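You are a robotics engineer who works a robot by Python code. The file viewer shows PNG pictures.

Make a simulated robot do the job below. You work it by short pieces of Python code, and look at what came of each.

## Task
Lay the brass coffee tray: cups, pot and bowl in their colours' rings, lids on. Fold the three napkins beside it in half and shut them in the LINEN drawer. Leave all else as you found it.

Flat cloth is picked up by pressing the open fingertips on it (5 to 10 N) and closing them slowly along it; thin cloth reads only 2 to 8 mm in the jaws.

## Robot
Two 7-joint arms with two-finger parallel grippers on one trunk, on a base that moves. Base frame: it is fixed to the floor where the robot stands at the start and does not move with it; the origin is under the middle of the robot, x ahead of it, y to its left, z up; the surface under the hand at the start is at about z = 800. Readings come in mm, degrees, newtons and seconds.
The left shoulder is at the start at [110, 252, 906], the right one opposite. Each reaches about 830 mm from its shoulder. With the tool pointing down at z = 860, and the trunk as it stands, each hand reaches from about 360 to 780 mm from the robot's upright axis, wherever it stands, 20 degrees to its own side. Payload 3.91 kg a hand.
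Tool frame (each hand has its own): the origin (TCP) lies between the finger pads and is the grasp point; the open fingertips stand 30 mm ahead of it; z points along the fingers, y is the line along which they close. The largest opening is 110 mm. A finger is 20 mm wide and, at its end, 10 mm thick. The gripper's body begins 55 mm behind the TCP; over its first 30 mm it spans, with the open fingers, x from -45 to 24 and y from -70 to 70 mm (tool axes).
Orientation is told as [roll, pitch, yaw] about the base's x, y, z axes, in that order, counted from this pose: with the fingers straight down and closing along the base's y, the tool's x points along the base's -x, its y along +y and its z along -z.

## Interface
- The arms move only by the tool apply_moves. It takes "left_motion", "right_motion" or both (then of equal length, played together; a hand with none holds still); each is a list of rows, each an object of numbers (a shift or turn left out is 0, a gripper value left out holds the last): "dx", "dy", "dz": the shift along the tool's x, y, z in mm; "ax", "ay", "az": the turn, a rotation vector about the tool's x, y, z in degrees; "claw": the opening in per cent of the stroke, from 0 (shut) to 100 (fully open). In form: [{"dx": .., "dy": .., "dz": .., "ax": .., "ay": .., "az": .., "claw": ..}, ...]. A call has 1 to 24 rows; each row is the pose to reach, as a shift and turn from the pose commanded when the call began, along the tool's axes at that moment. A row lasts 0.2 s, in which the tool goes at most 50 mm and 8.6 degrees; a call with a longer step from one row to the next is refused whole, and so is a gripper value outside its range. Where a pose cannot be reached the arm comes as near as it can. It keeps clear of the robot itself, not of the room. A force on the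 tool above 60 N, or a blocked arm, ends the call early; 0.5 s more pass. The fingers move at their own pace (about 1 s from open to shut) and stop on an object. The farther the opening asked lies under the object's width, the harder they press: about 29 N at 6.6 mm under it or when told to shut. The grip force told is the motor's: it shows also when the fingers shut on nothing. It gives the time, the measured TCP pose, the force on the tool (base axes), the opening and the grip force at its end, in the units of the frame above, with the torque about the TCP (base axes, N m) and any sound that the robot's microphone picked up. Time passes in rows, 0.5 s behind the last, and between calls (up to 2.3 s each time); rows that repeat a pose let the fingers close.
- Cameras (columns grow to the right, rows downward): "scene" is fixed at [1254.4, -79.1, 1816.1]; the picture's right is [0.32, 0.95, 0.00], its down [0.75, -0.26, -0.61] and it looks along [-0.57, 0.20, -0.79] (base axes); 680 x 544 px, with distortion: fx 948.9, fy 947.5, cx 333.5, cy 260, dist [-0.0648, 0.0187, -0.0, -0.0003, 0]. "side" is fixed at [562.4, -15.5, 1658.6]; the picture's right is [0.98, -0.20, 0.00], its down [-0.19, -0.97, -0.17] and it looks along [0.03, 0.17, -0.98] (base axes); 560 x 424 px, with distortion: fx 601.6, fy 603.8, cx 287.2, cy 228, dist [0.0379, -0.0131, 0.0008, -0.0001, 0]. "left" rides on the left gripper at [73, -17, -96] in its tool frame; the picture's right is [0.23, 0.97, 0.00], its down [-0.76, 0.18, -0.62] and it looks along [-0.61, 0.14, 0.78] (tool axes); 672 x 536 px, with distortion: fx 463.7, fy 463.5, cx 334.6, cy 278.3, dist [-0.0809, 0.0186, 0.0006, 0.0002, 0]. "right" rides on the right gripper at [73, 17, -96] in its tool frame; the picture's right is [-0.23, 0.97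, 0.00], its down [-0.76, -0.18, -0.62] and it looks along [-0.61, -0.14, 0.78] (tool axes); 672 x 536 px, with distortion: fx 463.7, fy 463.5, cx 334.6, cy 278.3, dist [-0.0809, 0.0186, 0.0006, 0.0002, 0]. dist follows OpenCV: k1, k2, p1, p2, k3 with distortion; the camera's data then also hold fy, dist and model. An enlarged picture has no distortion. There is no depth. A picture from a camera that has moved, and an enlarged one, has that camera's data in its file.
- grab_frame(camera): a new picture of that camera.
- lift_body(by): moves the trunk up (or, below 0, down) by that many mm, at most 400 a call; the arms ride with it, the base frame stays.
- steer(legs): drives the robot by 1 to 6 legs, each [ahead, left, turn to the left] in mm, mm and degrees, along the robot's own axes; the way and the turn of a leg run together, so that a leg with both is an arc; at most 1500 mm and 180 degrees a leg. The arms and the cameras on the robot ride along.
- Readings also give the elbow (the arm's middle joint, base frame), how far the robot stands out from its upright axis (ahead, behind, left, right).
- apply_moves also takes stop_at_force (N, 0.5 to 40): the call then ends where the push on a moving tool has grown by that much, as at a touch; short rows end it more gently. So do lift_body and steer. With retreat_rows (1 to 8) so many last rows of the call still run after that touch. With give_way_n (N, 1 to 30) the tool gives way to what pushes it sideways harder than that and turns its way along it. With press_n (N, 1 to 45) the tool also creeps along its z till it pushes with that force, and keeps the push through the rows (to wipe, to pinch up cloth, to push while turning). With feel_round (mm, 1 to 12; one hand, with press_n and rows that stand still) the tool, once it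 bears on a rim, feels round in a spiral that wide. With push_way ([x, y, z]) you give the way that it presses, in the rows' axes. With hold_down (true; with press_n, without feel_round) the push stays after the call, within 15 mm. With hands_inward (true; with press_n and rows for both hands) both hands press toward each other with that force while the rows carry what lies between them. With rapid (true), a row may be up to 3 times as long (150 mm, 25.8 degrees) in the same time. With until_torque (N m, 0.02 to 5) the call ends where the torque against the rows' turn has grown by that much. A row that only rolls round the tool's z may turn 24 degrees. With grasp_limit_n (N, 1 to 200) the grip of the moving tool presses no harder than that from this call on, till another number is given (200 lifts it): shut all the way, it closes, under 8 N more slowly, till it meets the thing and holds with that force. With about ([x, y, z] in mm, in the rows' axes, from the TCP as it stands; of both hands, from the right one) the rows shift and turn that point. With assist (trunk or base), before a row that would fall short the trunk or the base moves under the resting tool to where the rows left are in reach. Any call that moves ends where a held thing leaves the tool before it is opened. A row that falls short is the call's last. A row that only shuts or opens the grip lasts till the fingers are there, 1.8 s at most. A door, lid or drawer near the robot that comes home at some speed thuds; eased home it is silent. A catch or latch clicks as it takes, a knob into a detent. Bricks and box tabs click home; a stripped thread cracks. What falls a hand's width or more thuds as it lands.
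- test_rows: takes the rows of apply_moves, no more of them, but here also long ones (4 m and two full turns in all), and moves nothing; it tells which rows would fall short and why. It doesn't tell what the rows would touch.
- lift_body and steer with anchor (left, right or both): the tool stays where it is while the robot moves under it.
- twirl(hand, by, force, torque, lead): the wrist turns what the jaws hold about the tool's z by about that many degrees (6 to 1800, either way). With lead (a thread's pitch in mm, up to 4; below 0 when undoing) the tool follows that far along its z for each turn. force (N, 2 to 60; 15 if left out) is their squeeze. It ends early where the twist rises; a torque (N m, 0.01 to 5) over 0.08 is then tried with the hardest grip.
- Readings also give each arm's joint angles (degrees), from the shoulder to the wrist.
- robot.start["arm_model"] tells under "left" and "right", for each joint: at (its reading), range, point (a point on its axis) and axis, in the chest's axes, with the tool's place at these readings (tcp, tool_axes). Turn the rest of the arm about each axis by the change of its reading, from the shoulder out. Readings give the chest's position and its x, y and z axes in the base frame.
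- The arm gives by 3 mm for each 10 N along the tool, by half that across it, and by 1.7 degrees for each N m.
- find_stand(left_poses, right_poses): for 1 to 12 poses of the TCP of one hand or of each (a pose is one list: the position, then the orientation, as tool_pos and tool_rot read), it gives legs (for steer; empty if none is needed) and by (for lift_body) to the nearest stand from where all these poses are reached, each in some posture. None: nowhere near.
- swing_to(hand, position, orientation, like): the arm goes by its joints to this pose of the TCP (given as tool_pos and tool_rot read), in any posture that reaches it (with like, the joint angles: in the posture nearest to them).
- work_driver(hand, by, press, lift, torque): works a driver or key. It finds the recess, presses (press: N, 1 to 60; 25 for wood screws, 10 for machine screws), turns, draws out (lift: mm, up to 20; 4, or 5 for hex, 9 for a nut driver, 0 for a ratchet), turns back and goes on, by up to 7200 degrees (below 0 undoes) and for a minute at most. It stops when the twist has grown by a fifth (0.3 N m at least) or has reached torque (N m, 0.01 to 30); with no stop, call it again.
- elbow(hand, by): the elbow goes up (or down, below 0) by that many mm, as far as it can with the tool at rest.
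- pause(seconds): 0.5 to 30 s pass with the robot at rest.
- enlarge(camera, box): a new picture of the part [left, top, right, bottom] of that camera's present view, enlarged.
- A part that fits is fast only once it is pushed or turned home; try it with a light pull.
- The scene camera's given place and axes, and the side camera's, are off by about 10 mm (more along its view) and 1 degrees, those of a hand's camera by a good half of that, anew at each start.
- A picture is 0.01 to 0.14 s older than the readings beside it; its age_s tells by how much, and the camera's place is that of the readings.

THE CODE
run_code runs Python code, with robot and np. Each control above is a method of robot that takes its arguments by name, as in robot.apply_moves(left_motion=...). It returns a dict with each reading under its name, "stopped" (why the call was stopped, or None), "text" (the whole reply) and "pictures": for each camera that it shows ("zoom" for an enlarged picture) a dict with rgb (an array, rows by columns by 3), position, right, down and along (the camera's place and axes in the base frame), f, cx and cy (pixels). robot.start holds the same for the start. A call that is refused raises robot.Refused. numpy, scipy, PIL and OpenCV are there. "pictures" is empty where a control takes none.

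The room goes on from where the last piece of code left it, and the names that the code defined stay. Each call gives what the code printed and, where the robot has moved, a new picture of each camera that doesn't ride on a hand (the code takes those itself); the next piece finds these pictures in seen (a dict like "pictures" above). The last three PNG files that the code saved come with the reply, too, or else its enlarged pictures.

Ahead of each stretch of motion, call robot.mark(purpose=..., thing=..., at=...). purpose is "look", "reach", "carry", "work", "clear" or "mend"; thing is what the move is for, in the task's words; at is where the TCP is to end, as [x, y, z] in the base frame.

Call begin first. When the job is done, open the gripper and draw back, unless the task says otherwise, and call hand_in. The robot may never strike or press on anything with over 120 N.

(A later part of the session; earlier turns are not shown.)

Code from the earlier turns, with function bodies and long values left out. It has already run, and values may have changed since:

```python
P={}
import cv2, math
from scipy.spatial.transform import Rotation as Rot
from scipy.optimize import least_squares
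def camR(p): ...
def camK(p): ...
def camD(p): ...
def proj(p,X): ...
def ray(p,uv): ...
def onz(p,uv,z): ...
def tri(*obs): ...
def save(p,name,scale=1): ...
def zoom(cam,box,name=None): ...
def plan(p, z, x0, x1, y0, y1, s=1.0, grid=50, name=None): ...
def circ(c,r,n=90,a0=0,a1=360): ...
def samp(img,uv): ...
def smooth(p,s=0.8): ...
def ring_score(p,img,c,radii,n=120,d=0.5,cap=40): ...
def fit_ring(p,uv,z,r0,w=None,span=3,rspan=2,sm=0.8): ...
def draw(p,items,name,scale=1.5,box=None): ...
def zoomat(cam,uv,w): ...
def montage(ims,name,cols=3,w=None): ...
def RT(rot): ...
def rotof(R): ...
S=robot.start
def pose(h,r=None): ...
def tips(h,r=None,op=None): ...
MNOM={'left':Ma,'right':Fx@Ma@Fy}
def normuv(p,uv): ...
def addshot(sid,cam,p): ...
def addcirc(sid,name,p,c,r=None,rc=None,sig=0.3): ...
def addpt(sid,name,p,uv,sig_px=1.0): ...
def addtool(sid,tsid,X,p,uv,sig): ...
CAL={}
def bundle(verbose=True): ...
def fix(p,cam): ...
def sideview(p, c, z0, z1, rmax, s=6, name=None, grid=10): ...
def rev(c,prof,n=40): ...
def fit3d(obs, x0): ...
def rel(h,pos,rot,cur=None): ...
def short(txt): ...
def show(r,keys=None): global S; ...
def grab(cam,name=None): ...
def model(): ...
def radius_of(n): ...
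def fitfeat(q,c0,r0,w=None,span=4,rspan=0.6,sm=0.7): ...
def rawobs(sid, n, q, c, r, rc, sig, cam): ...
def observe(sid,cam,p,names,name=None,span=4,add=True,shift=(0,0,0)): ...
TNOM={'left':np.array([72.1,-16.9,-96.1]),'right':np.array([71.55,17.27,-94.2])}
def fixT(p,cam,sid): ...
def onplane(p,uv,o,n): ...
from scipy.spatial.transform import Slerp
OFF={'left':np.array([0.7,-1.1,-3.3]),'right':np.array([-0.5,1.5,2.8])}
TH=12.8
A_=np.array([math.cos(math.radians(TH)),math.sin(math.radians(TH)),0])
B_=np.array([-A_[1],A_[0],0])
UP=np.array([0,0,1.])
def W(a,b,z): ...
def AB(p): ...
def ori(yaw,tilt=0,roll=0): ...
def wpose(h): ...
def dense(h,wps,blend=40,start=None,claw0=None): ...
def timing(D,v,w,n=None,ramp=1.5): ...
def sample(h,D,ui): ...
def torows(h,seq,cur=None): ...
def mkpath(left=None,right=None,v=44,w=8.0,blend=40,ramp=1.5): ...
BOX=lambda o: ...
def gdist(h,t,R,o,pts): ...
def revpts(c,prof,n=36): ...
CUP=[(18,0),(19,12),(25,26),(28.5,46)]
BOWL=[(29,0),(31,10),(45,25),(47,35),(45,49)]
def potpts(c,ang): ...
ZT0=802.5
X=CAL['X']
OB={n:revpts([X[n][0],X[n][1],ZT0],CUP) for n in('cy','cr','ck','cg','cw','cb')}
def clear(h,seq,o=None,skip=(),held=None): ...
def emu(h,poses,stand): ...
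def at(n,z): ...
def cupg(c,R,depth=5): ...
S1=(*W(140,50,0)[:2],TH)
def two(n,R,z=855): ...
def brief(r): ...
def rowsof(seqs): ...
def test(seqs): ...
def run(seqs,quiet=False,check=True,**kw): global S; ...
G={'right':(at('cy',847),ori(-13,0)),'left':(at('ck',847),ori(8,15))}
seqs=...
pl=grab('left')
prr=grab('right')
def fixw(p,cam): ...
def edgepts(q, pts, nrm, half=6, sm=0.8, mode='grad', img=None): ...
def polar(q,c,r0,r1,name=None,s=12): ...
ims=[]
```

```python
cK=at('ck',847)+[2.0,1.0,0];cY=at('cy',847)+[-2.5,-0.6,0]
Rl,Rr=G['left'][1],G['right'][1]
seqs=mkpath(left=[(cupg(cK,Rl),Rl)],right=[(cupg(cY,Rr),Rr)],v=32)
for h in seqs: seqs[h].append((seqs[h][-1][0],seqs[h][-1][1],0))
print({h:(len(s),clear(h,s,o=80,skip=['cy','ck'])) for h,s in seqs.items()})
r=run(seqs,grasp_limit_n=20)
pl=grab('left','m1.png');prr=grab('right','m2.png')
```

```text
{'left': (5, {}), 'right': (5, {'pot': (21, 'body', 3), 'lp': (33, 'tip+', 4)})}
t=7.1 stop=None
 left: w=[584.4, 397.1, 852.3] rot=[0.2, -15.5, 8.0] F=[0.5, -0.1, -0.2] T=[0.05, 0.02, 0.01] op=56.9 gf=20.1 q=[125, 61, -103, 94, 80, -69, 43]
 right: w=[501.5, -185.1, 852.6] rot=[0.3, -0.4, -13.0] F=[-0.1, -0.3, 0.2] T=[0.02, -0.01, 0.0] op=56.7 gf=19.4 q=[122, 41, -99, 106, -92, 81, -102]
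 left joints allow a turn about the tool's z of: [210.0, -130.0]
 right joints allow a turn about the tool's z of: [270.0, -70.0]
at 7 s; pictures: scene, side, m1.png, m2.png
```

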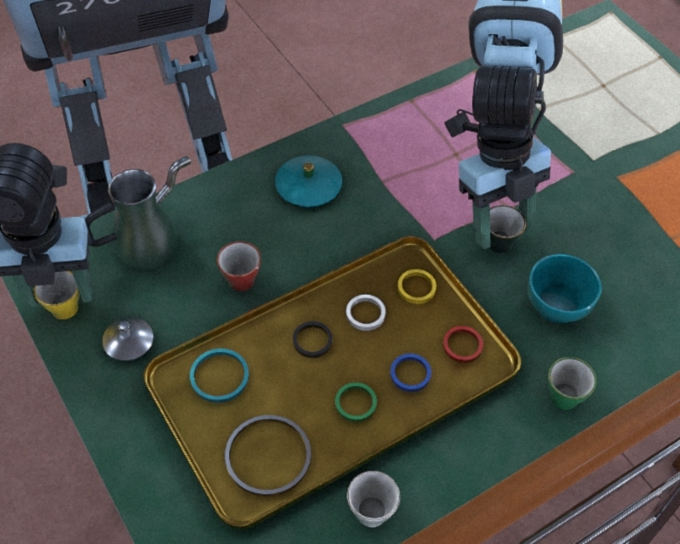

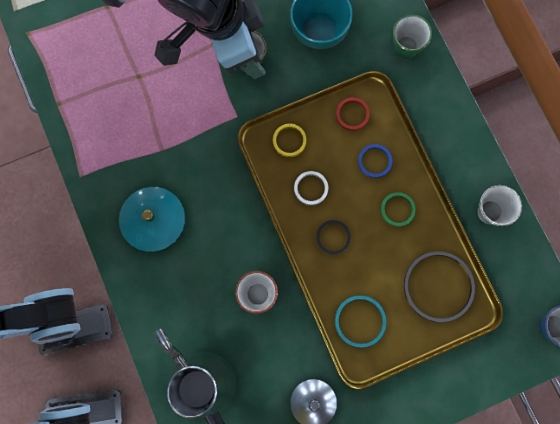

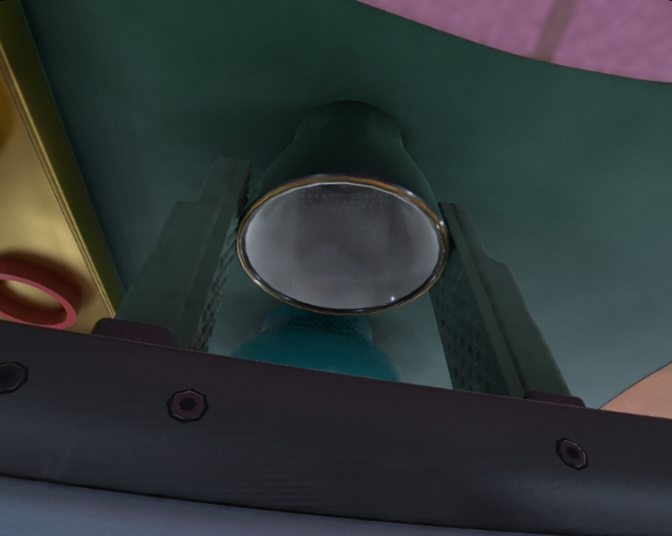

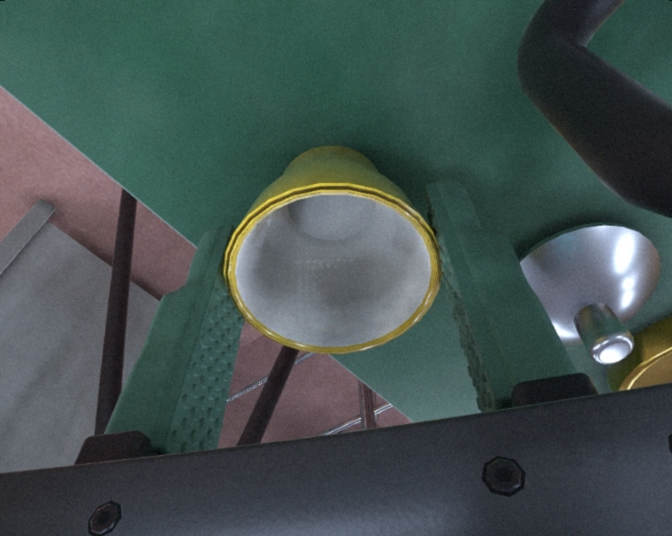

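```python
HELD={}
def fitrim(h,c0,r0,box_w=300,span=2.0,free_z=False,w=None):
    q=fixw(P[h],h);uv=proj(q,c0)[0];q=fixw(zoomat(h,uv,box_w),h)
    c,r_=fitfeat(q,np.array(c0,float),r0,w,span=span,rspan=0.6,sm=1.3)
    return q,c,r_
def note_cup(h,c0,name=None):
    q,c,r_=fitrim(h,c0,28.4)
    t,R=wpose(h);foot=np.array([c[0],c[1],c[2]-45.8])
    HELD[h]=dict(foot=R.T@(foot-t),up=R.T@UP,ref=P[h]['rgb'].copy(),rim=R.T@(c-t))
    print(h,'rim',c,round(r_,2),'in tool',HELD[h]['rim'])
    return draw(q,[circ(c,r_,40),circ(foot,18,40)],name,1)
montage([note_cup('left',cK+[0,0,1.3]),note_cup('right',cY+[0,0,1.3])],'m1.png',2)
del OB['cy'],OB['ck']
def heldpts(h,prof=CUP):
    H=HELD[h];pts=revpts([0,0,0],prof,16);Rr_=Rot.align_vectors([H['up']],[UP])[0].as_matrix()
    return pts@Rr_.T+H['foot']
tl,Rl=wpose('left');tr,Rr=wpose('right')
seqs=mkpath(left=[(tl+[0,0,70],Rl),([530,330,950],ori(-10,15))],right=[(tr+[8,-4,95],Rr),([570,-70,950],ori(0,0)),([523,62,935],ori(15,0))],blend=60)
print({h:(len(s),clear(h,s,held=heldpts(h))) for h,s in seqs.items()});print(test(seqs))
```

```text
left rim [585.2 396.7 848.3] 27.85 in tool [ 0.4 -0.5  4. ]
right rim [ 500.  -184.3  848.3] 27.62 in tool [1.7 0.4 4.3]
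{'left': (10, {}), 'right': (10, {'pot': (25, 'body', 0), 'cr': (36, 'held', 9)})}
every row is in reach
at 7 s; pictures: scene, side, m1.png
```

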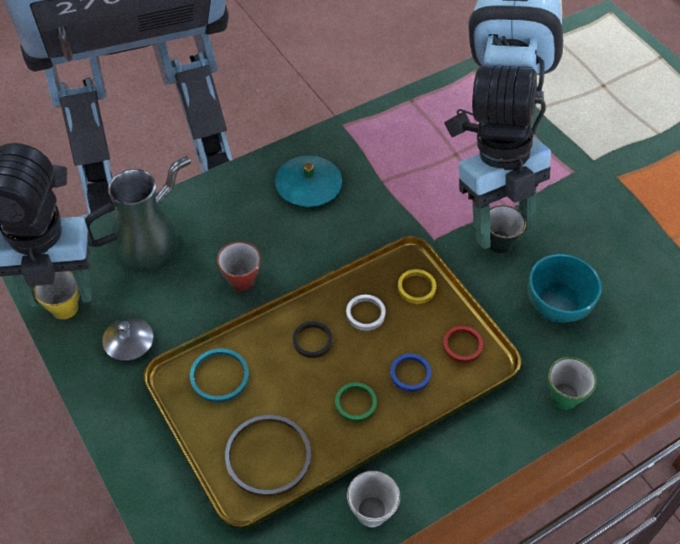

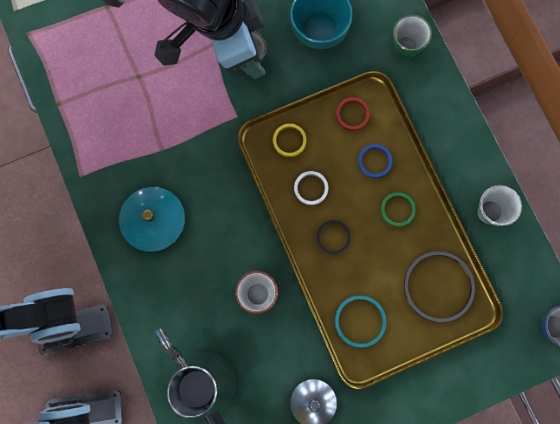

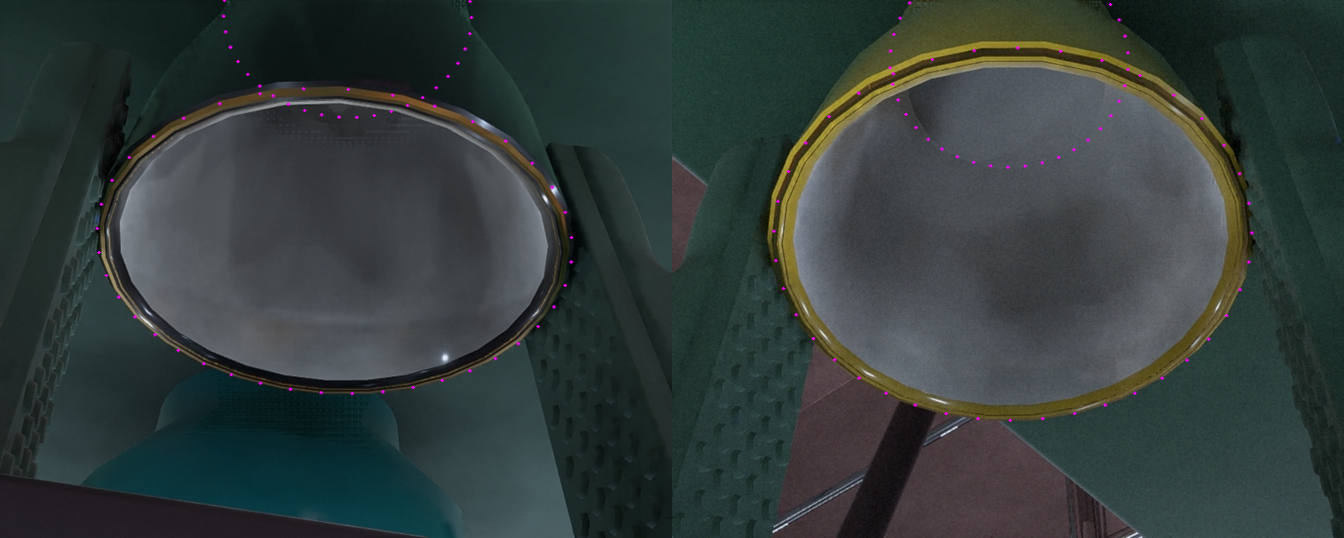

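```python
def basis(n):
    n=np.array(n,float);n/=np.linalg.norm(n);u=np.cross([0,1.,0],n);u/=np.linalg.norm(u);return u,np.cross(n,u),n
def sil_pts(q,c,r,n=UP,arc=115,out=2.6,inn=2.0,N=70,thr=14,face=1,sm=1.0):
    img=smooth(q,sm);u,v,n=basis(n)
    w=np.array(c)-q['position'];a0=math.atan2(w@v,w@u)+(0 if face>0 else math.pi)
    a=a0+np.radians(np.linspace(-arc,arc,N));D=np.cos(a)[:,None]*u+np.sin(a)[:,None]*v
    rs=np.arange(r+out,r-inn,-0.04);pts=np.array(c)+rs[None,:,None]*D[:,None,:]
    U=proj(q,pts.reshape(-1,3)).reshape(N,len(rs),2);I=samp(img,U);res=[];H,Wd=img.shape[:2]
    for i in range(N):
        if U[i].min()<0 or U[i,:,0].max()>Wd-1 or U[i,:,1].max()>H-1: continue
        bg=np.median(I[i,:15],0);d=np.linalg.norm(I[i]-bg,axis=1)
        k=np.argmax(d>thr)
        if d[k]<=thr or k<15: continue
        m=d[k:k+12].max();k2=k-8+np.argmax(d[k-8:k+12]>0.5*m);res.append(U[i,k2])
    return np.array(res)
def fitcirc3(q,uv,c0,r,n=UP,zsig=5):
    d=ray(q,uv);n=np.array(n,float)
    def f(x):
        t=((x-q['position'])@n)/(d@n);p=q['position']+d*t[:,None]
        return np.r_[(np.linalg.norm(p-x,axis=1)-r)/0.15,(x-c0)@n/zsig]
    s=least_squares(f,np.array(c0,float),loss='cauchy',f_scale=1.0)
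    return s.x,float(np.median(np.abs(s.fun[:-1]))*0.15)
def cupfit(h,c0,n=UP,r=28.3,bw=300,arc=115):
    q=fixw(P[h],h);q=fixw(zoomat(h,proj(q,c0)[0],bw),h);c=np.array(c0,float)
    for k in range(3):
        uv=sil_pts(q,c,r,n,arc,out=3.5 if k==0 else 2.0,inn=3.5 if k==0 else 1.5);c,e=fitcirc3(q,uv,c,r,n)
    im=draw(q,[circ(c,r,40)],None,1)
    for p in uv: cv2.circle(im,(int(round(p[0])),int(round(p[1]))),1,(0,255,255),-1)
    return c,e,im
def note_cup(h,c0):
    c,e,im=cupfit(h,c0);t,R=wpose(h);foot=c-[0,0,44.8]
    HELD[h]=dict(foot=R.T@(foot-t),up=R.T@UP,ref=P[h]['rgb'].copy(),rim=R.T@(c-t))
    print(h,'rim',c,round(e,2),'in tool',HELD[h]['rim'])
    return im,draw(fixw(P[h],h),[circ(foot,18,40)],None,2,(170,60,506,329))
a=note_cup('left',cK);b=note_cup('right',cY);montage([a[0],b[0],a[1],b[1]],'m1.png',2)
```

```text
left rim [584.5 396.7 848.5] 0.28 in tool [ 1.  -0.5  3.7]
right rim [ 498.5 -184.4  848.9] 0.18 in tool [3.1 0.  3.7]
at 7 s; pictures: m1.png
```

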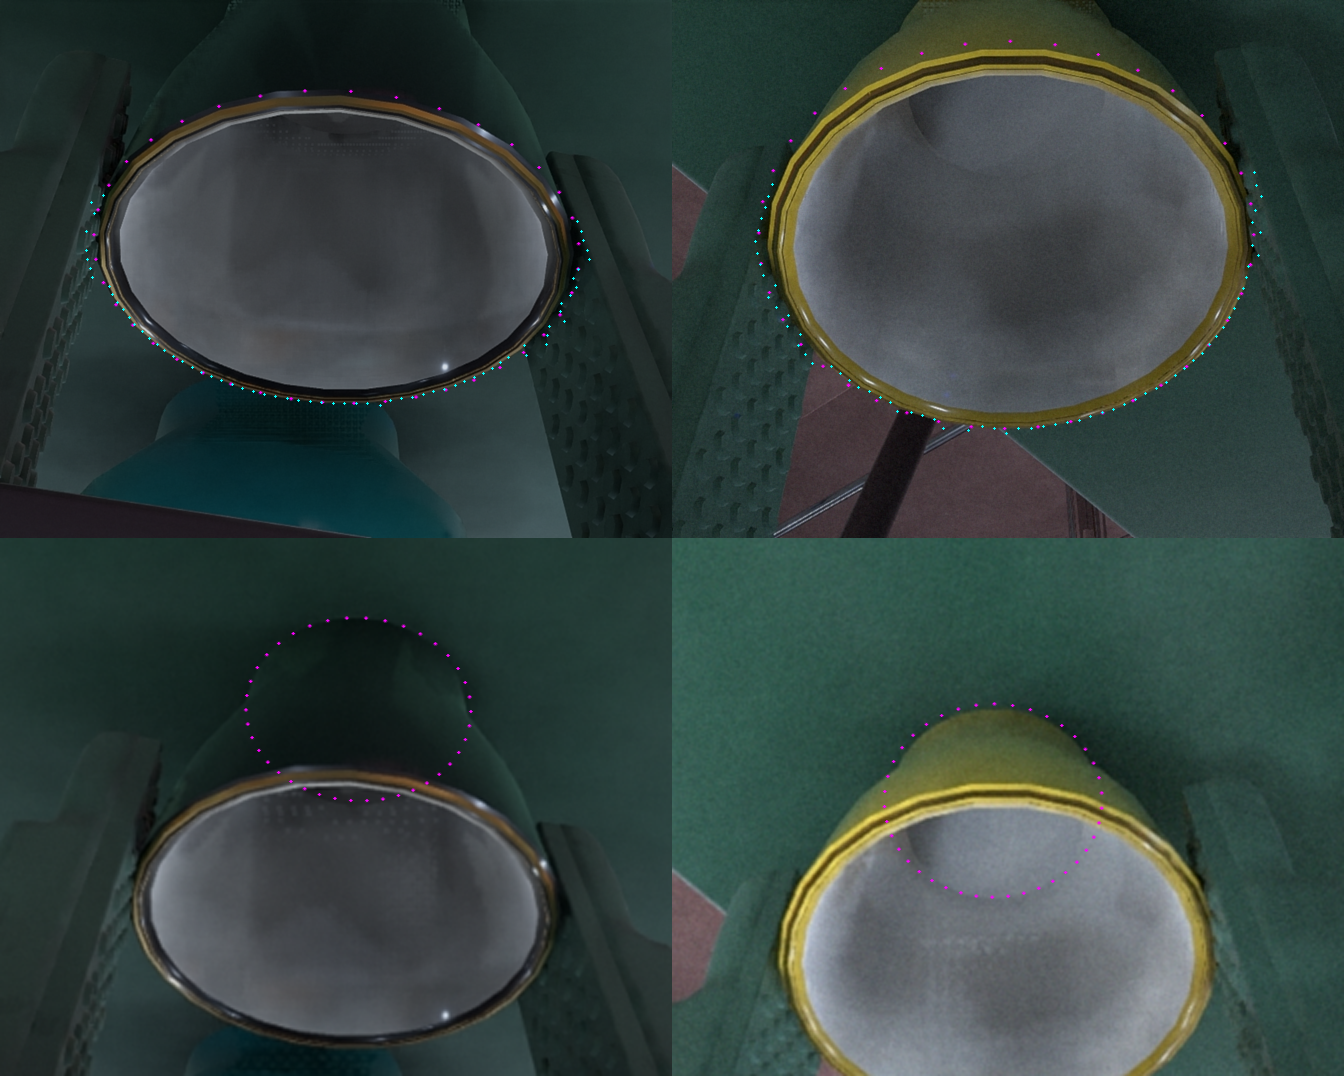

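```python
def cupfit(h,c0,n=UP,r=25.5,bw=300,zsig=1.5,zref=None):
    q=fixw(P[h],h);q=fixw(zoomat(h,proj(q,c0)[0],bw),h);c=np.array(c0,float);img=smooth(q,1.2);u,v,n=basis(n)
    a=np.radians(np.arange(0,360,4));D=np.cos(a)[:,None]*u+np.sin(a)[:,None]*v;H,Wd=img.shape[:2]
    for k in range(3):
        hw=(4.5,2,1.2)[k];rs=np.arange(r-hw,r+hw,0.05)
        U=proj(q,(c+rs[None,:,None]*D[:,None,:]).reshape(-1,3)).reshape(len(a),len(rs),2);I=samp(img,U).min(2)
        g=I[:,:-8]-I[:,8:];j=g.argmax(1);uv=U[np.arange(len(a)),j+4]
        ok=(g.max(1)>8)&(uv[:,0]>2)&(uv[:,0]<Wd-2)&(uv[:,1]>2)&(uv[:,1]<H-2);uv=uv[ok];d=ray(q,uv)
        def f(x):
            t=((x-q['position'])@n)/(d@n);p=q['position']+d*t[:,None]
            return np.r_[(np.linalg.norm(p-x,axis=1)-r)/(0.3 if k else 0.8),(x-c0)@n/zsig*4]
        s=least_squares(f,c,loss='cauchy');c=s.x
    im=draw(q,[circ(c,r,40)],None,1)
    for p in uv: cv2.circle(im,(int(round(p[0])),int(round(p[1]))),1,(0,255,255),-1)
    return c,float(np.median(np.abs(s.fun))*0.3),im
def note_cup(h,c0,r=25.5):
    c,e,im=cupfit(h,c0,r=r);t,R=wpose(h);foot=c-[0,0,45]
    HELD[h]=dict(foot=R.T@(foot-t),up=R.T@UP,ref=P[h]['rgb'].copy(),rim=R.T@(c-t),r=r)
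    print(h,'rim',c,round(e,2),'in tool',HELD[h]['rim'])
    return im,draw(fixw(P[h],h),[circ(foot,17.6,40)],None,2,(170,60,506,329))
a=note_cup('left',cK+[0,0,.5]);b=note_cup('right',cY+[0,0,.5]);montage([a[0],b[0],a[1],b[1]],'m1.png',2)
robot.mark(purpose='carry',thing='yellow cup and black cup',at=at('ry',855).tolist())
r=run(seqs)
def slip(h):
    a=cv2.cvtColor(HELD[h]['ref'],cv2.COLOR_RGB2GRAY);b=cv2.cvtColor(P[h]['rgb'],cv2.COLOR_RGB2GRAY)
    t,R=wpose(h);c0=t+R@HELD[h]['rim'];c,e,im=cupfit(h,c0,R@HELD[h]['up'],r=HELD[h]['r'])
    print(h,'slip in tool',R.T@(c-c0),round(e,2));return im
grab('left');grab('right');slip('left');slip('right')
```

```text
left rim [584.9 396.4 847.7] 0.18 in tool [ 0.8 -0.8  4.5]
right rim [ 500.1 -184.7  847.2] 0.11 in tool [1.5 0.1 5.4]
t=9.6 stop=None
 left: w=[530.3, 329.5, 950.4] rot=[-0.3, -14.8, -10.0] F=[0.4, 0.2, -0.7] T=[-0.01, 0.05, -0.02] op=56.7 gf=19.7 q=[134, 64, -97, 109, 88, -80, 36]
 right: w=[522.9, 62.7, 934.5] rot=[0.1, 0.0, 14.7] F=[-0.1, -0.2, -0.5] T=[0.02, -0.02, 0.0] op=56.7 gf=19.8 q=[128, 0, -94, 73, -82, 89, -122]
 left joints allow a turn about the tool's z of: [200.0, -130.0]
 right joints allow a turn about the tool's z of: [300.0, -50.0]
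left slip in tool [0.1 0.2 0.1] 0.2
right slip in tool [-0.4 -0.8  0.1] 0.09
at 10 s; pictures: scene, side, m1.png
```

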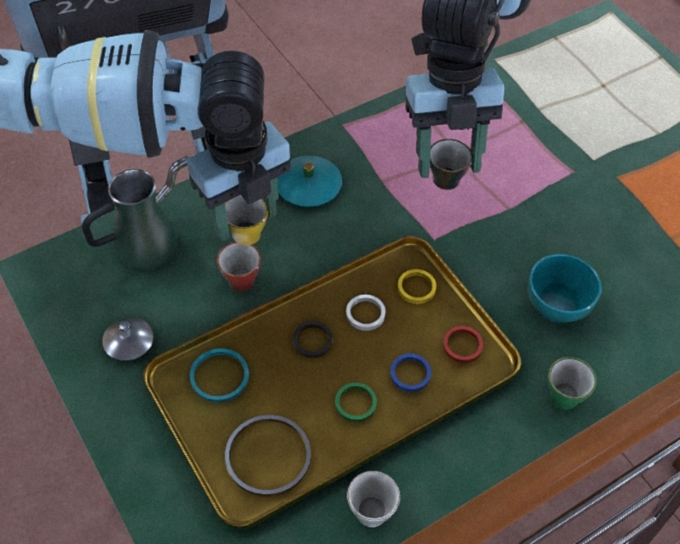

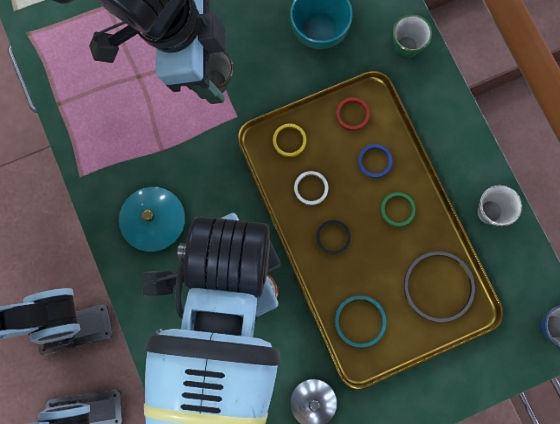

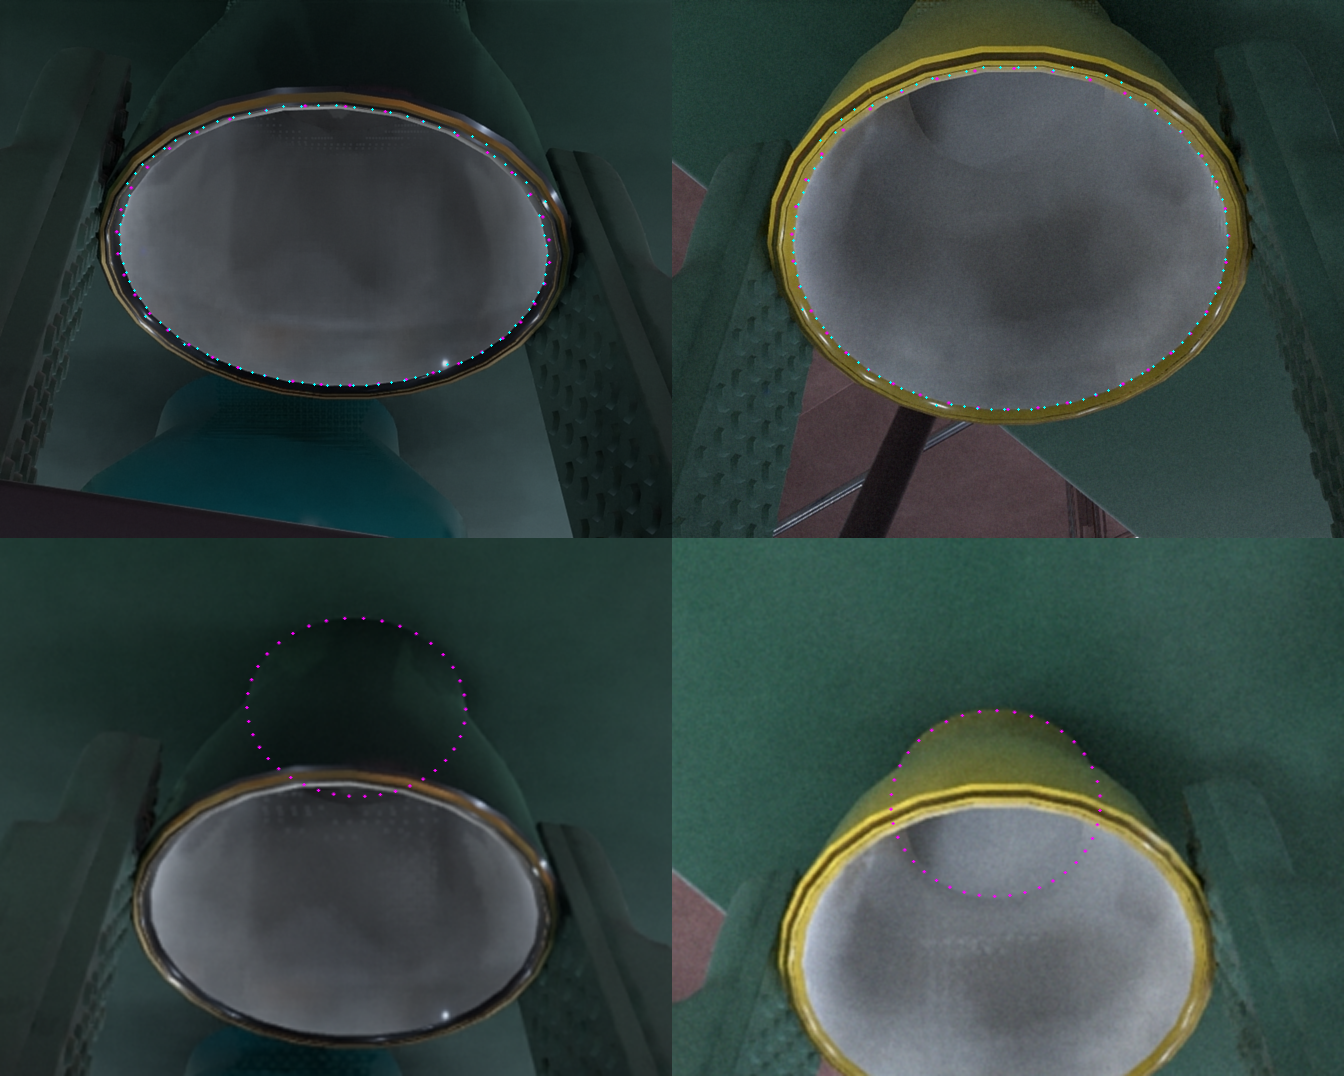

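```python
for h in('left','right'):
    t,R=pose(h);p=P[h];print(h,np.round(R.T@(p['position']-t),2).tolist(),np.round(np.degrees(Rot.from_matrix(camR(p)@R@MNOM[h].T).as_rotvec()),2).tolist())
def leg_to(x,y,th):
    rx,ry,rh=S['robot x, y, heading'];d=np.array([x-rx,y-ry]);dt=th-rh
    a=math.radians(rh+dt/2);k=1 if abs(dt)<1e-3 else math.sin(math.radians(dt/2))/math.radians(dt/2)
    return [float((d[0]*math.cos(a)+d[1]*math.sin(a))/k),float((-d[0]*math.sin(a)+d[1]*math.cos(a))/k),float(dt)]
leg=leg_to(*S1);print(leg)
r=robot.steer(legs=[leg]);S=r;brief(r);print(r['robot x, y, heading'],AB(np.r_[r['robot x, y, heading'][:2],0]),r['chest position'])
pl=grab('left');prr=grab('right')
for h in('left','right'):
    t,R=pose(h);p=P[h];print(h,np.round(R.T@(p['position']-t),2).tolist(),np.round(np.degrees(Rot.from_matrix(camR(p)@R@MNOM[h].T).as_rotvec()),2).tolist())
draw(fixw(prr,'right'),model(),'m1.png',1.5)
```

```text
left [72.28, -17.04, -95.75] [0.03, -0.0, -0.1]
right [71.63, 16.78, -94.27] [-0.02, 0.03, -0.02]
[134.12072379577393, 66.20435453721146, 12.8]
t=11.3 stop=None
 left: w=[568.3, 520.2, 950.0] rot=[-0.3, -14.7, 2.9] F=[0.6, -0.2, -0.7] T=[0.05, 0.07, -0.01] op=56.7 gf=19.4 q=[134, 64, -97, 109, 89, -80, 36]
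 right: w=[621.1, 257.4, 934.0] rot=[0.1, 0.1, 27.5] F=[0.0, 0.1, -0.8] T=[0.01, -0.01, 0.01] op=56.7 gf=19.7 q=[128, 0, -94, 73, -82, 89, -122]
[122.9, 77.4, 12.9] [137.   48.2   0. ] [179.7, 93.3, 1094.8]
left [72.2, -17.16, -95.77] [0.04, 0.02, -0.05]
right [71.55, 16.81, -94.25] [0.01, 0.05, -0.01]
at 11 s; pictures: scene, side, m1.png
```

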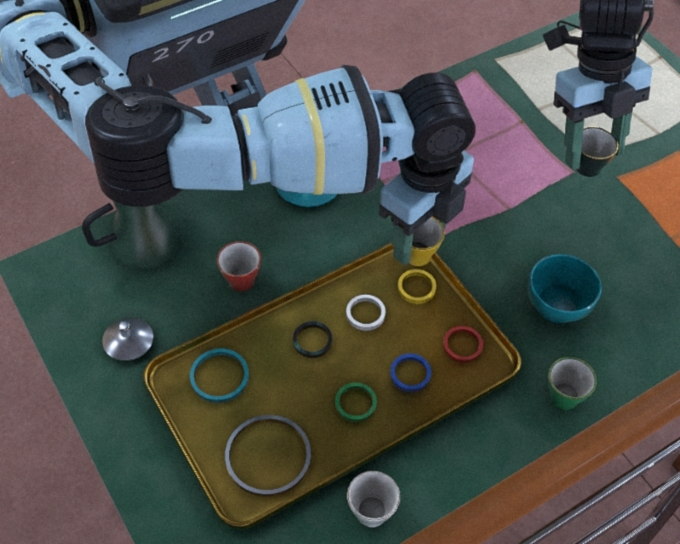

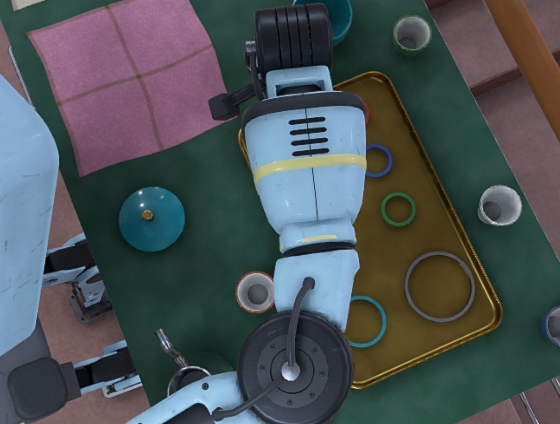

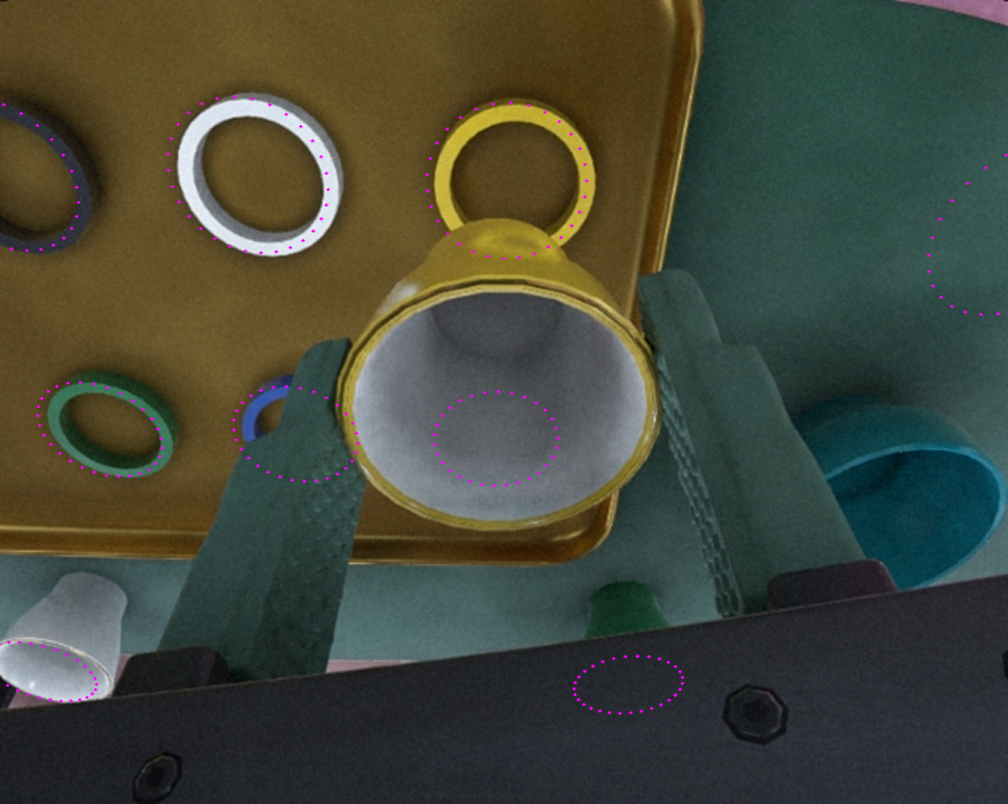

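```python
def fixw(p,cam,tool=None):
    if cam not in OFF: return fix(p,cam)
    t,R=tool or p.get('tool') or pose(cam);q=dict(p)
    Rc=CAL['E'][cam]@MNOM[cam]@R.T
    q.update(position=t+OFF[cam]+R@(TNOM[cam]+CAL['D'][cam]),right=Rc[0],down=Rc[1],along=Rc[2]);return q
def grab(cam,name=None):
    p=robot.grab_frame(camera=cam)['pictures'][cam];P[cam]=p
    if cam in OFF: p['tool']=pose(cam)
    if name: save(p,name)
    return p
def localfit(h,names,name=None,span=5,apply=True,zsig=2.5):
    # shift of the arm's offset so that the first named ring lies right; the height comes from all of them
    obs=[];ims=[]
    for n in names:
        q=fixw(P[h],h);c0=CAL['X'][n];r0=radius_of(n);uv=proj(q,c0)[0]
        dist=np.linalg.norm(c0-q['position']);bw=int(np.clip(3.0*r0/dist*464*1.25,130,420))
        q=fixw(zoomat(h,uv,bw),h)
        c,r=fitfeat(q,c0,r0,4.1 if n[0]=='r' else None,span,rspan=1.0,sm=1.3)
        obs.append((c,r,c0,r0,q['position']));ims.append(draw(q,[circ(c,r,30)]+([circ(c,r-4.1,30)] if n[0]=='r' else []),None,1))
    def f(d):
        out=[]
        for k,(c,r,c0,r0,o) in enumerate(obs):
            s=(o[2]+d[2]-c0[2])/(o[2]-c0[2]);p=o+d+(c-o)*s
            sg=0.15 if k==0 else 0.25+0.005*np.linalg.norm(c0-obs[0][2])
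            out+=list((p[:2]-c0[:2])/sg)+[(r*s-r0)/0.12]
        return np.r_[out,d[2]/zsig]
    s=least_squares(f,np.zeros(3),loss='soft_l1');d=s.x
    print(h,'local shift',np.round(d,2).tolist(),'res',np.round(s.fun,1).tolist())
    if apply: OFF[h]=OFF[h]+d;print(' OFF',h,np.round(OFF[h],1).tolist())
    if name: montage(ims,name,len(ims),min(672,1500//len(ims)))
    return d
def recheck(h):
    H=HELD[h];t,R=wpose(h);c0=t+R@H['rim'];c,e,im=cupfit(h,c0,R@H['up'],r=H['r'],zsig=0.7)
    d=R.T@(c-c0);H['rim']=H['rim']+d;H['foot']=H['foot']+d;print(h,'held shift in tool',np.round(d,2).tolist(),'rim',H['rim']);return im
grab('right');grab('left')
localfit('right',['ry','rw','rg'],'m1.png');recheck('right');recheck('left')
```

```text
right local shift [-0.1, -3.37, 0.94] res [-0.1, -0.2, 0.0, 0.3, 0.4, 0.6, -0.0, 1.0, -0.1, 0.4]
 OFF right [-0.6, -1.9, 3.7]
right held shift in tool [-0.32, -0.26, 0.03] rim [ 1.2 -0.2  5.4]
left held shift in tool [-0.22, 0.36, 0.04] rim [ 0.6 -0.4  4.5]
at 11 s; pictures: m1.png
```

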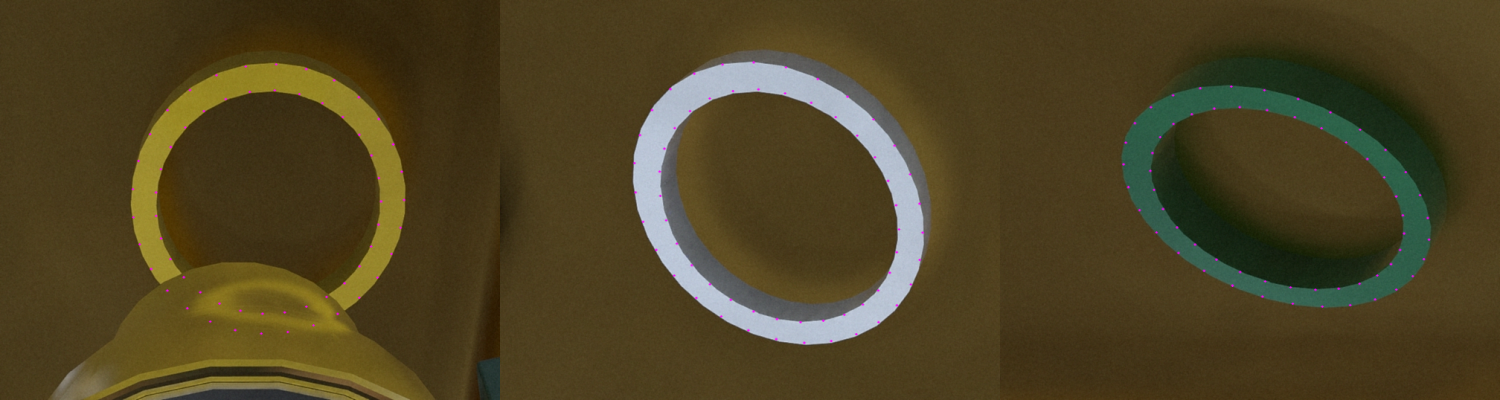

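```python
def level(h,R):
    u=R@HELD[h]['up'];return Rot.align_vectors([UP],[u])[0].as_matrix()@R
def footpose(h,c,z,R):
    R=level(h,R);return np.array([c[0],c[1],z])-R@HELD[h]['foot'],R
def footnow(h):
    t,R=wpose(h);return t+R@HELD[h]['foot'],math.degrees(math.acos(np.clip((R@HELD[h]['up'])[2],-1,1)))
def footview(h,n,name,r=17.7):
    f,tl=footnow(h);q=fixw(P[h],h);q=fixw(zoomat(h,proj(q,f)[0]-[0,15],240),h);c=CAL['X'][n]
    print('foot-ring',np.round(f-c,1).tolist(),'lean',round(tl,2))
    return draw(q,[(circ(f,r,40),(0,255,255)),circ(c,radius_of(n),40),circ(c,radius_of(n)-4.4,40)],name,1.3)
robot.mark(purpose='carry',thing='yellow cup',at=at('ry',855).tolist())
Rp=wpose('right')[1]
seqs=mkpath(right=[footpose('right',CAL['X']['ry'],819,Rp)],v=36)
r=run(seqs);grab('right');footview('right','ry','m1.png')
```

```text
t=12.5 stop=None
 left: w=[568.0, 519.8, 950.6] rot=[-0.3, -14.8, 2.9] F=[0.5, -0.2, -1.0] T=[0.05, 0.06, 0.01] op=56.7 gf=19.0 q=[134, 64, -97, 109, 89, -80, 36]
 right: w=[621.2, 259.2, 870.2] rot=[0.4, -0.3, 27.6] F=[-0.1, -0.2, -0.3] T=[0.02, -0.01, 0.01] op=56.7 gf=19.8 q=[122, -1, -97, 73, -87, 83, -122]
 right joints allow a turn about the tool's z of: [290.0, -50.0]
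foot-ring [0.2, -0.2, 6.1] lean 0.14
at 12 s; pictures: scene, side, m1.png
```

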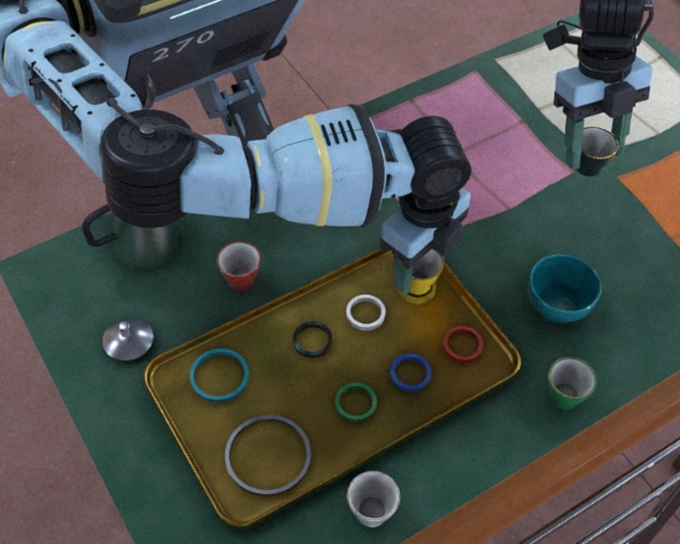

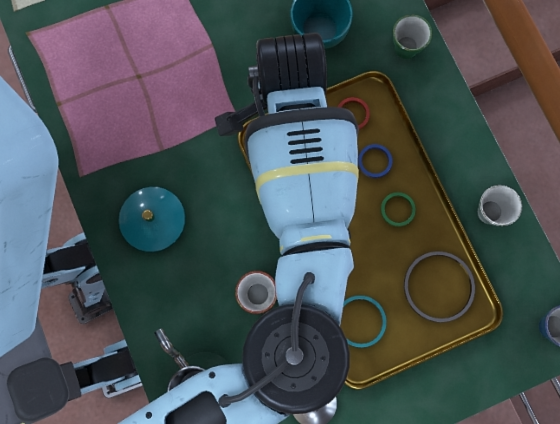

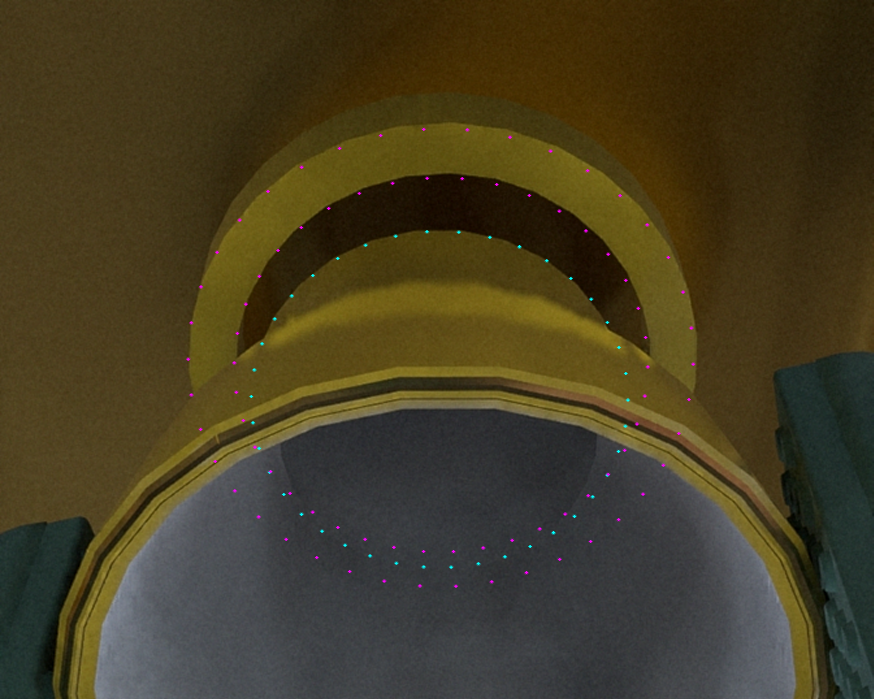

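```python
def lower(h,d,force=4,step=4.5,dxy=(0,0),**kw):
    t,R=wpose(h);n=int(math.ceil(d/step))
    seq=[(t+np.r_[np.array(dxy)*min(1,(i+1)/1.0),-d*(i+1)/n],R,None) for i in range(n)]
    return run({h:seq},stop_at_force=force,**kw)
r=lower('right',18,dxy=(-0.5,0));print(footnow('right'));grab('right');footview('right','ry','m1.png')
```

```text
t=13.9 stop=stopped in row 4 (right hand): the force on the tool changed by as much as was asked; the commanded pose now lies on the row's line, as far along as the tool got
 left: w=[567.9, 519.8, 950.5] rot=[-0.3, -14.8, 2.9] F=[0.7, -0.3, -0.9] T=[0.08, 0.08, 0.01] op=56.7 gf=19.5 q=[134, 64, -97, 109, 89, -80, 36]
 right: w=[620.4, 259.8, 857.3] rot=[0.4, -0.2, 27.6] F=[-0.3, -0.4, 0.5] T=[0.05, 0.01, 0.01] op=56.7 gf=19.4 q=[121, -1, -98, 72, -88, 82, -122]
 right joints allow a turn about the tool's z of: [290.0, -50.0]
(array([619.3, 259.1, 806.9]), 0.2236061620182806)
foot-ring [-0.7, 0.4, -6.8] lean 0.22
at 14 s; pictures: scene, side, m1.png
```

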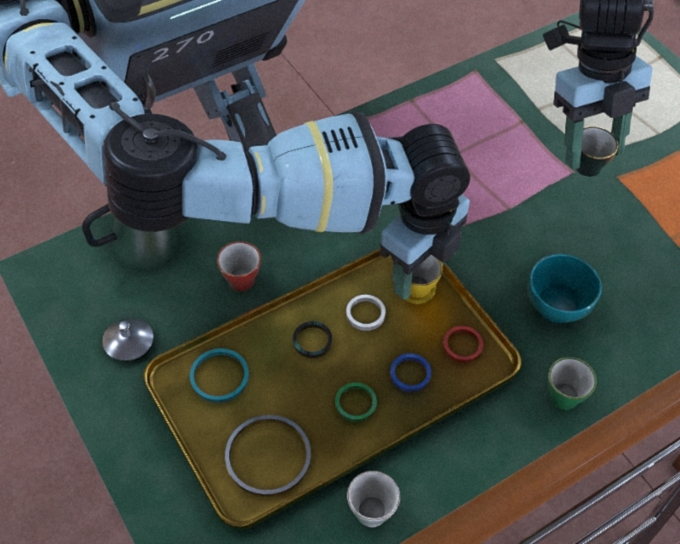

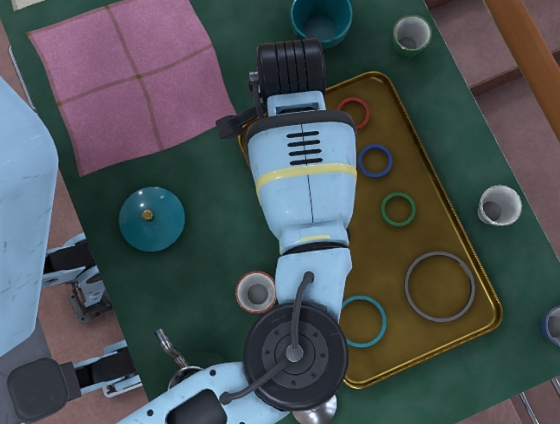

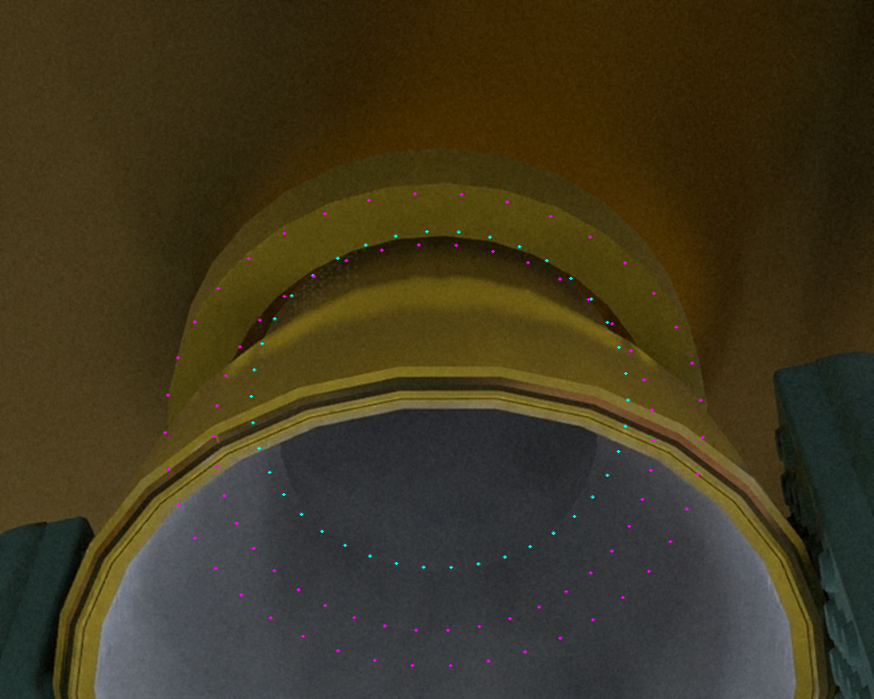

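```python
ZF=806.8
OB['rail']=np.array([W(a,b,z) for a in(950,1000) for z in(925,950,975) for b in range(-500,900,8)])
def clear(h,seq,o=None,skip=(),held=None):
    from scipy.spatial import cKDTree
    out={};oo=o if o is not None else S[h+'_opening']
    for i,(p,R,c) in enumerate(seq):
        if c is not None and o is None: oo=c
        for n,pts in OB.items():
            if n in skip: continue
            d,nm=gdist(h,p,R,oo,pts)
            if held is not None:
                d2=cKDTree(pts).query(held@R.T+p)[0].min()
                if d2<d: d,nm=d2,'held'
            if d<out.get(n,(40,))[0]: out[n]=(round(float(d)),nm,i)
    return out
def placed(n,ring,prof=CUP): OB[n]=revpts([*CAL['X'][ring][:2],ZF],prof)
def still(h): t,R=wpose(h);return (t,R,None)
def prefix(seqs,h,c,n=1):
    # first rows: only hand h's grip moves
    out={}
    for k,s in seqs.items():
        t,R,_=still(k);out[k]=[(t,R,c if k==h else None)]*n+s
    return out
def lag(seqs,h,k):
    # hand h starts k rows later, the other rests at its end
    out={}
    for q,s in seqs.items(): out[q]=([still(q)]*k+s) if q==h else s+[s[-1]]*k
    return out
placed('cy','ry')
t,R=wpose('right');Rb=ori(-3,25);gB=at('cb',847.5)
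tl,Rl=wpose('left');pk,Rk=footpose('left',CAL['X']['rk'],866,ori(-15,15))
seqs=mkpath(right=[(t+[0,0,85],R,72),(gB-Rb[:,2]*80+[0,0,10],Rb,80)],left=[(pk+[-20,130,22],ori(-8,15)),(pk,Rk)],blend=60)
seqs=prefix(lag(seqs,'left',2),'right',72)
print(len(seqs['left']),clear('right',seqs['right']),clear('left',seqs['left'],held=heldpts('left')));print(test(seqs))
print([round(float(np.linalg.norm(a[0]-b[0]))) for a,b in zip(seqs['left'],seqs['right'])])
```

```text
16 {'cy': (0, 'tip-', 1)} {'cy': (32, 'held', 11)}
every row is in reach
[281, 277, 269, 282, 288, 292, 298, 304, 312, 320, 330, 341, 350, 336, 310, 302]
at 14 s; pictures: scene, side
```

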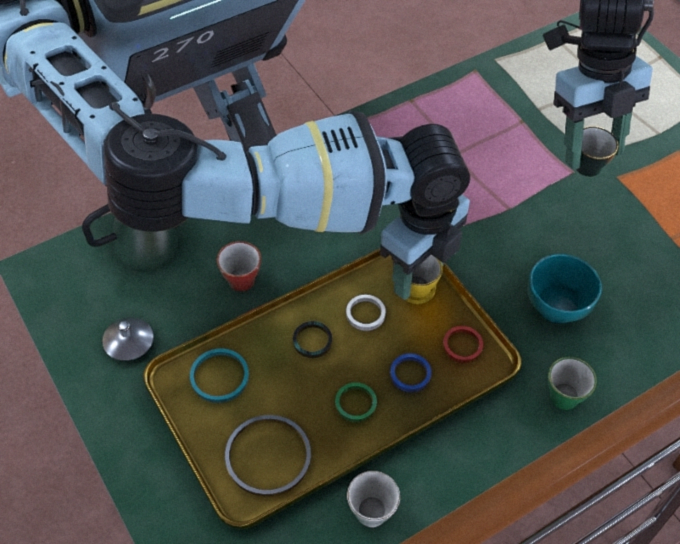

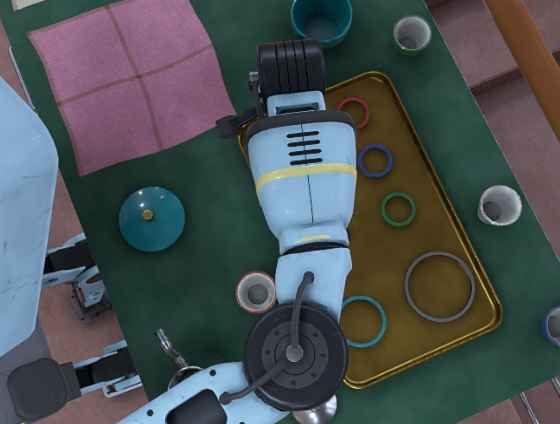

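```python
def sample(h,D,ui,c0=None):
    u,Pp,RR,cl=D
    ps=np.stack([np.interp(ui,u,Pp[:,k]) for k in range(3)],1);Rs=Slerp(u,RR)(np.clip(ui,0,u[-1])).as_matrix()
    ks=[i for i,c in enumerate(cl) if c is not None];cs=[None]*len(ui)
    if ks:
        vals=[S[h+'_opening'] if c0 is None else c0]
        for c in cl[1:]: vals.append(vals[-1] if c is None else c)
        first=min(ks)-1
        cs=[float(np.interp(x,range(len(vals)),vals)) if x>first+1e-6 else None for x in ui]
    return [(p,R,c) for p,R,c in zip(ps,Rs,cs)]
def mkpath(left=None,right=None,v=44,w=8.0,blend=40,ramp=1.5,c0={}):
    D={h:dense(h,x,blend) for h,x in(('left',left),('right',right)) if x}
    n=max(timing(d,v,w,None,ramp) for d in D.values())
    return {h:sample(h,d,timing(d,v,w,n,ramp),c0.get(h)) for h,d in D.items()}
seqs=mkpath(right=[(t+[0,0,85],R,72),(gB-Rb[:,2]*80+[0,0,10],Rb,80)],left=[(pk+[-20,130,22],ori(-8,15)),(pk,Rk)],blend=60,c0={'right':72})
seqs=prefix(lag(seqs,'left',2),'right',72)
print(clear('right',seqs['right']),[c for _,_,c in seqs['right']])
robot.mark(purpose='reach',thing='blue cup (right hand), black cup carried to its ring (left hand)',at=gB.tolist())
r=run(seqs)
pl=grab('left');prr=grab('right')
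montage([draw(fixw(pl,'left'),model(),None,1),draw(fixw(prr,'right'),model(),None,1)],'m1.png',2)
```

```text
{'cy': (7, 'tip-', 1)} [72, 72.0, 72.0, 72.51696070020903, 73.39354512732405, 74.19432746333493, 74.99510979934583, 75.79589213535671, 76.59667447136759, 77.39745680737848, 78.19823914338936, 78.99902147940024, 79.73307202080868, 80.0, 80.0, 80.0]
t=17.8 stop=None
 left: w=[654.2, 105.0, 914.7] rot=[-0.1, -15.4, -15.0] F=[0.7, 0.3, -0.9] T=[-0.02, 0.07, -0.02] op=56.7 gf=19.4 q=[127, 2, -95, 84, 84, -77, 56]
 right: w=[893.4, -77.9, 930.9] rot=[0.3, -25.3, -3.1] F=[-0.3, -0.2, -0.7] T=[0.03, -0.06, -0.01] op=80.9 gf=0.0 q=[127, 37, -99, 67, -102, 70, -130]
 left joints allow a turn about the tool's z of: [220.0, -140.0]
 right joints allow a turn about the tool's z of: [310.0, -40.0]
at 18 s; pictures: scene, side, m1.png
```

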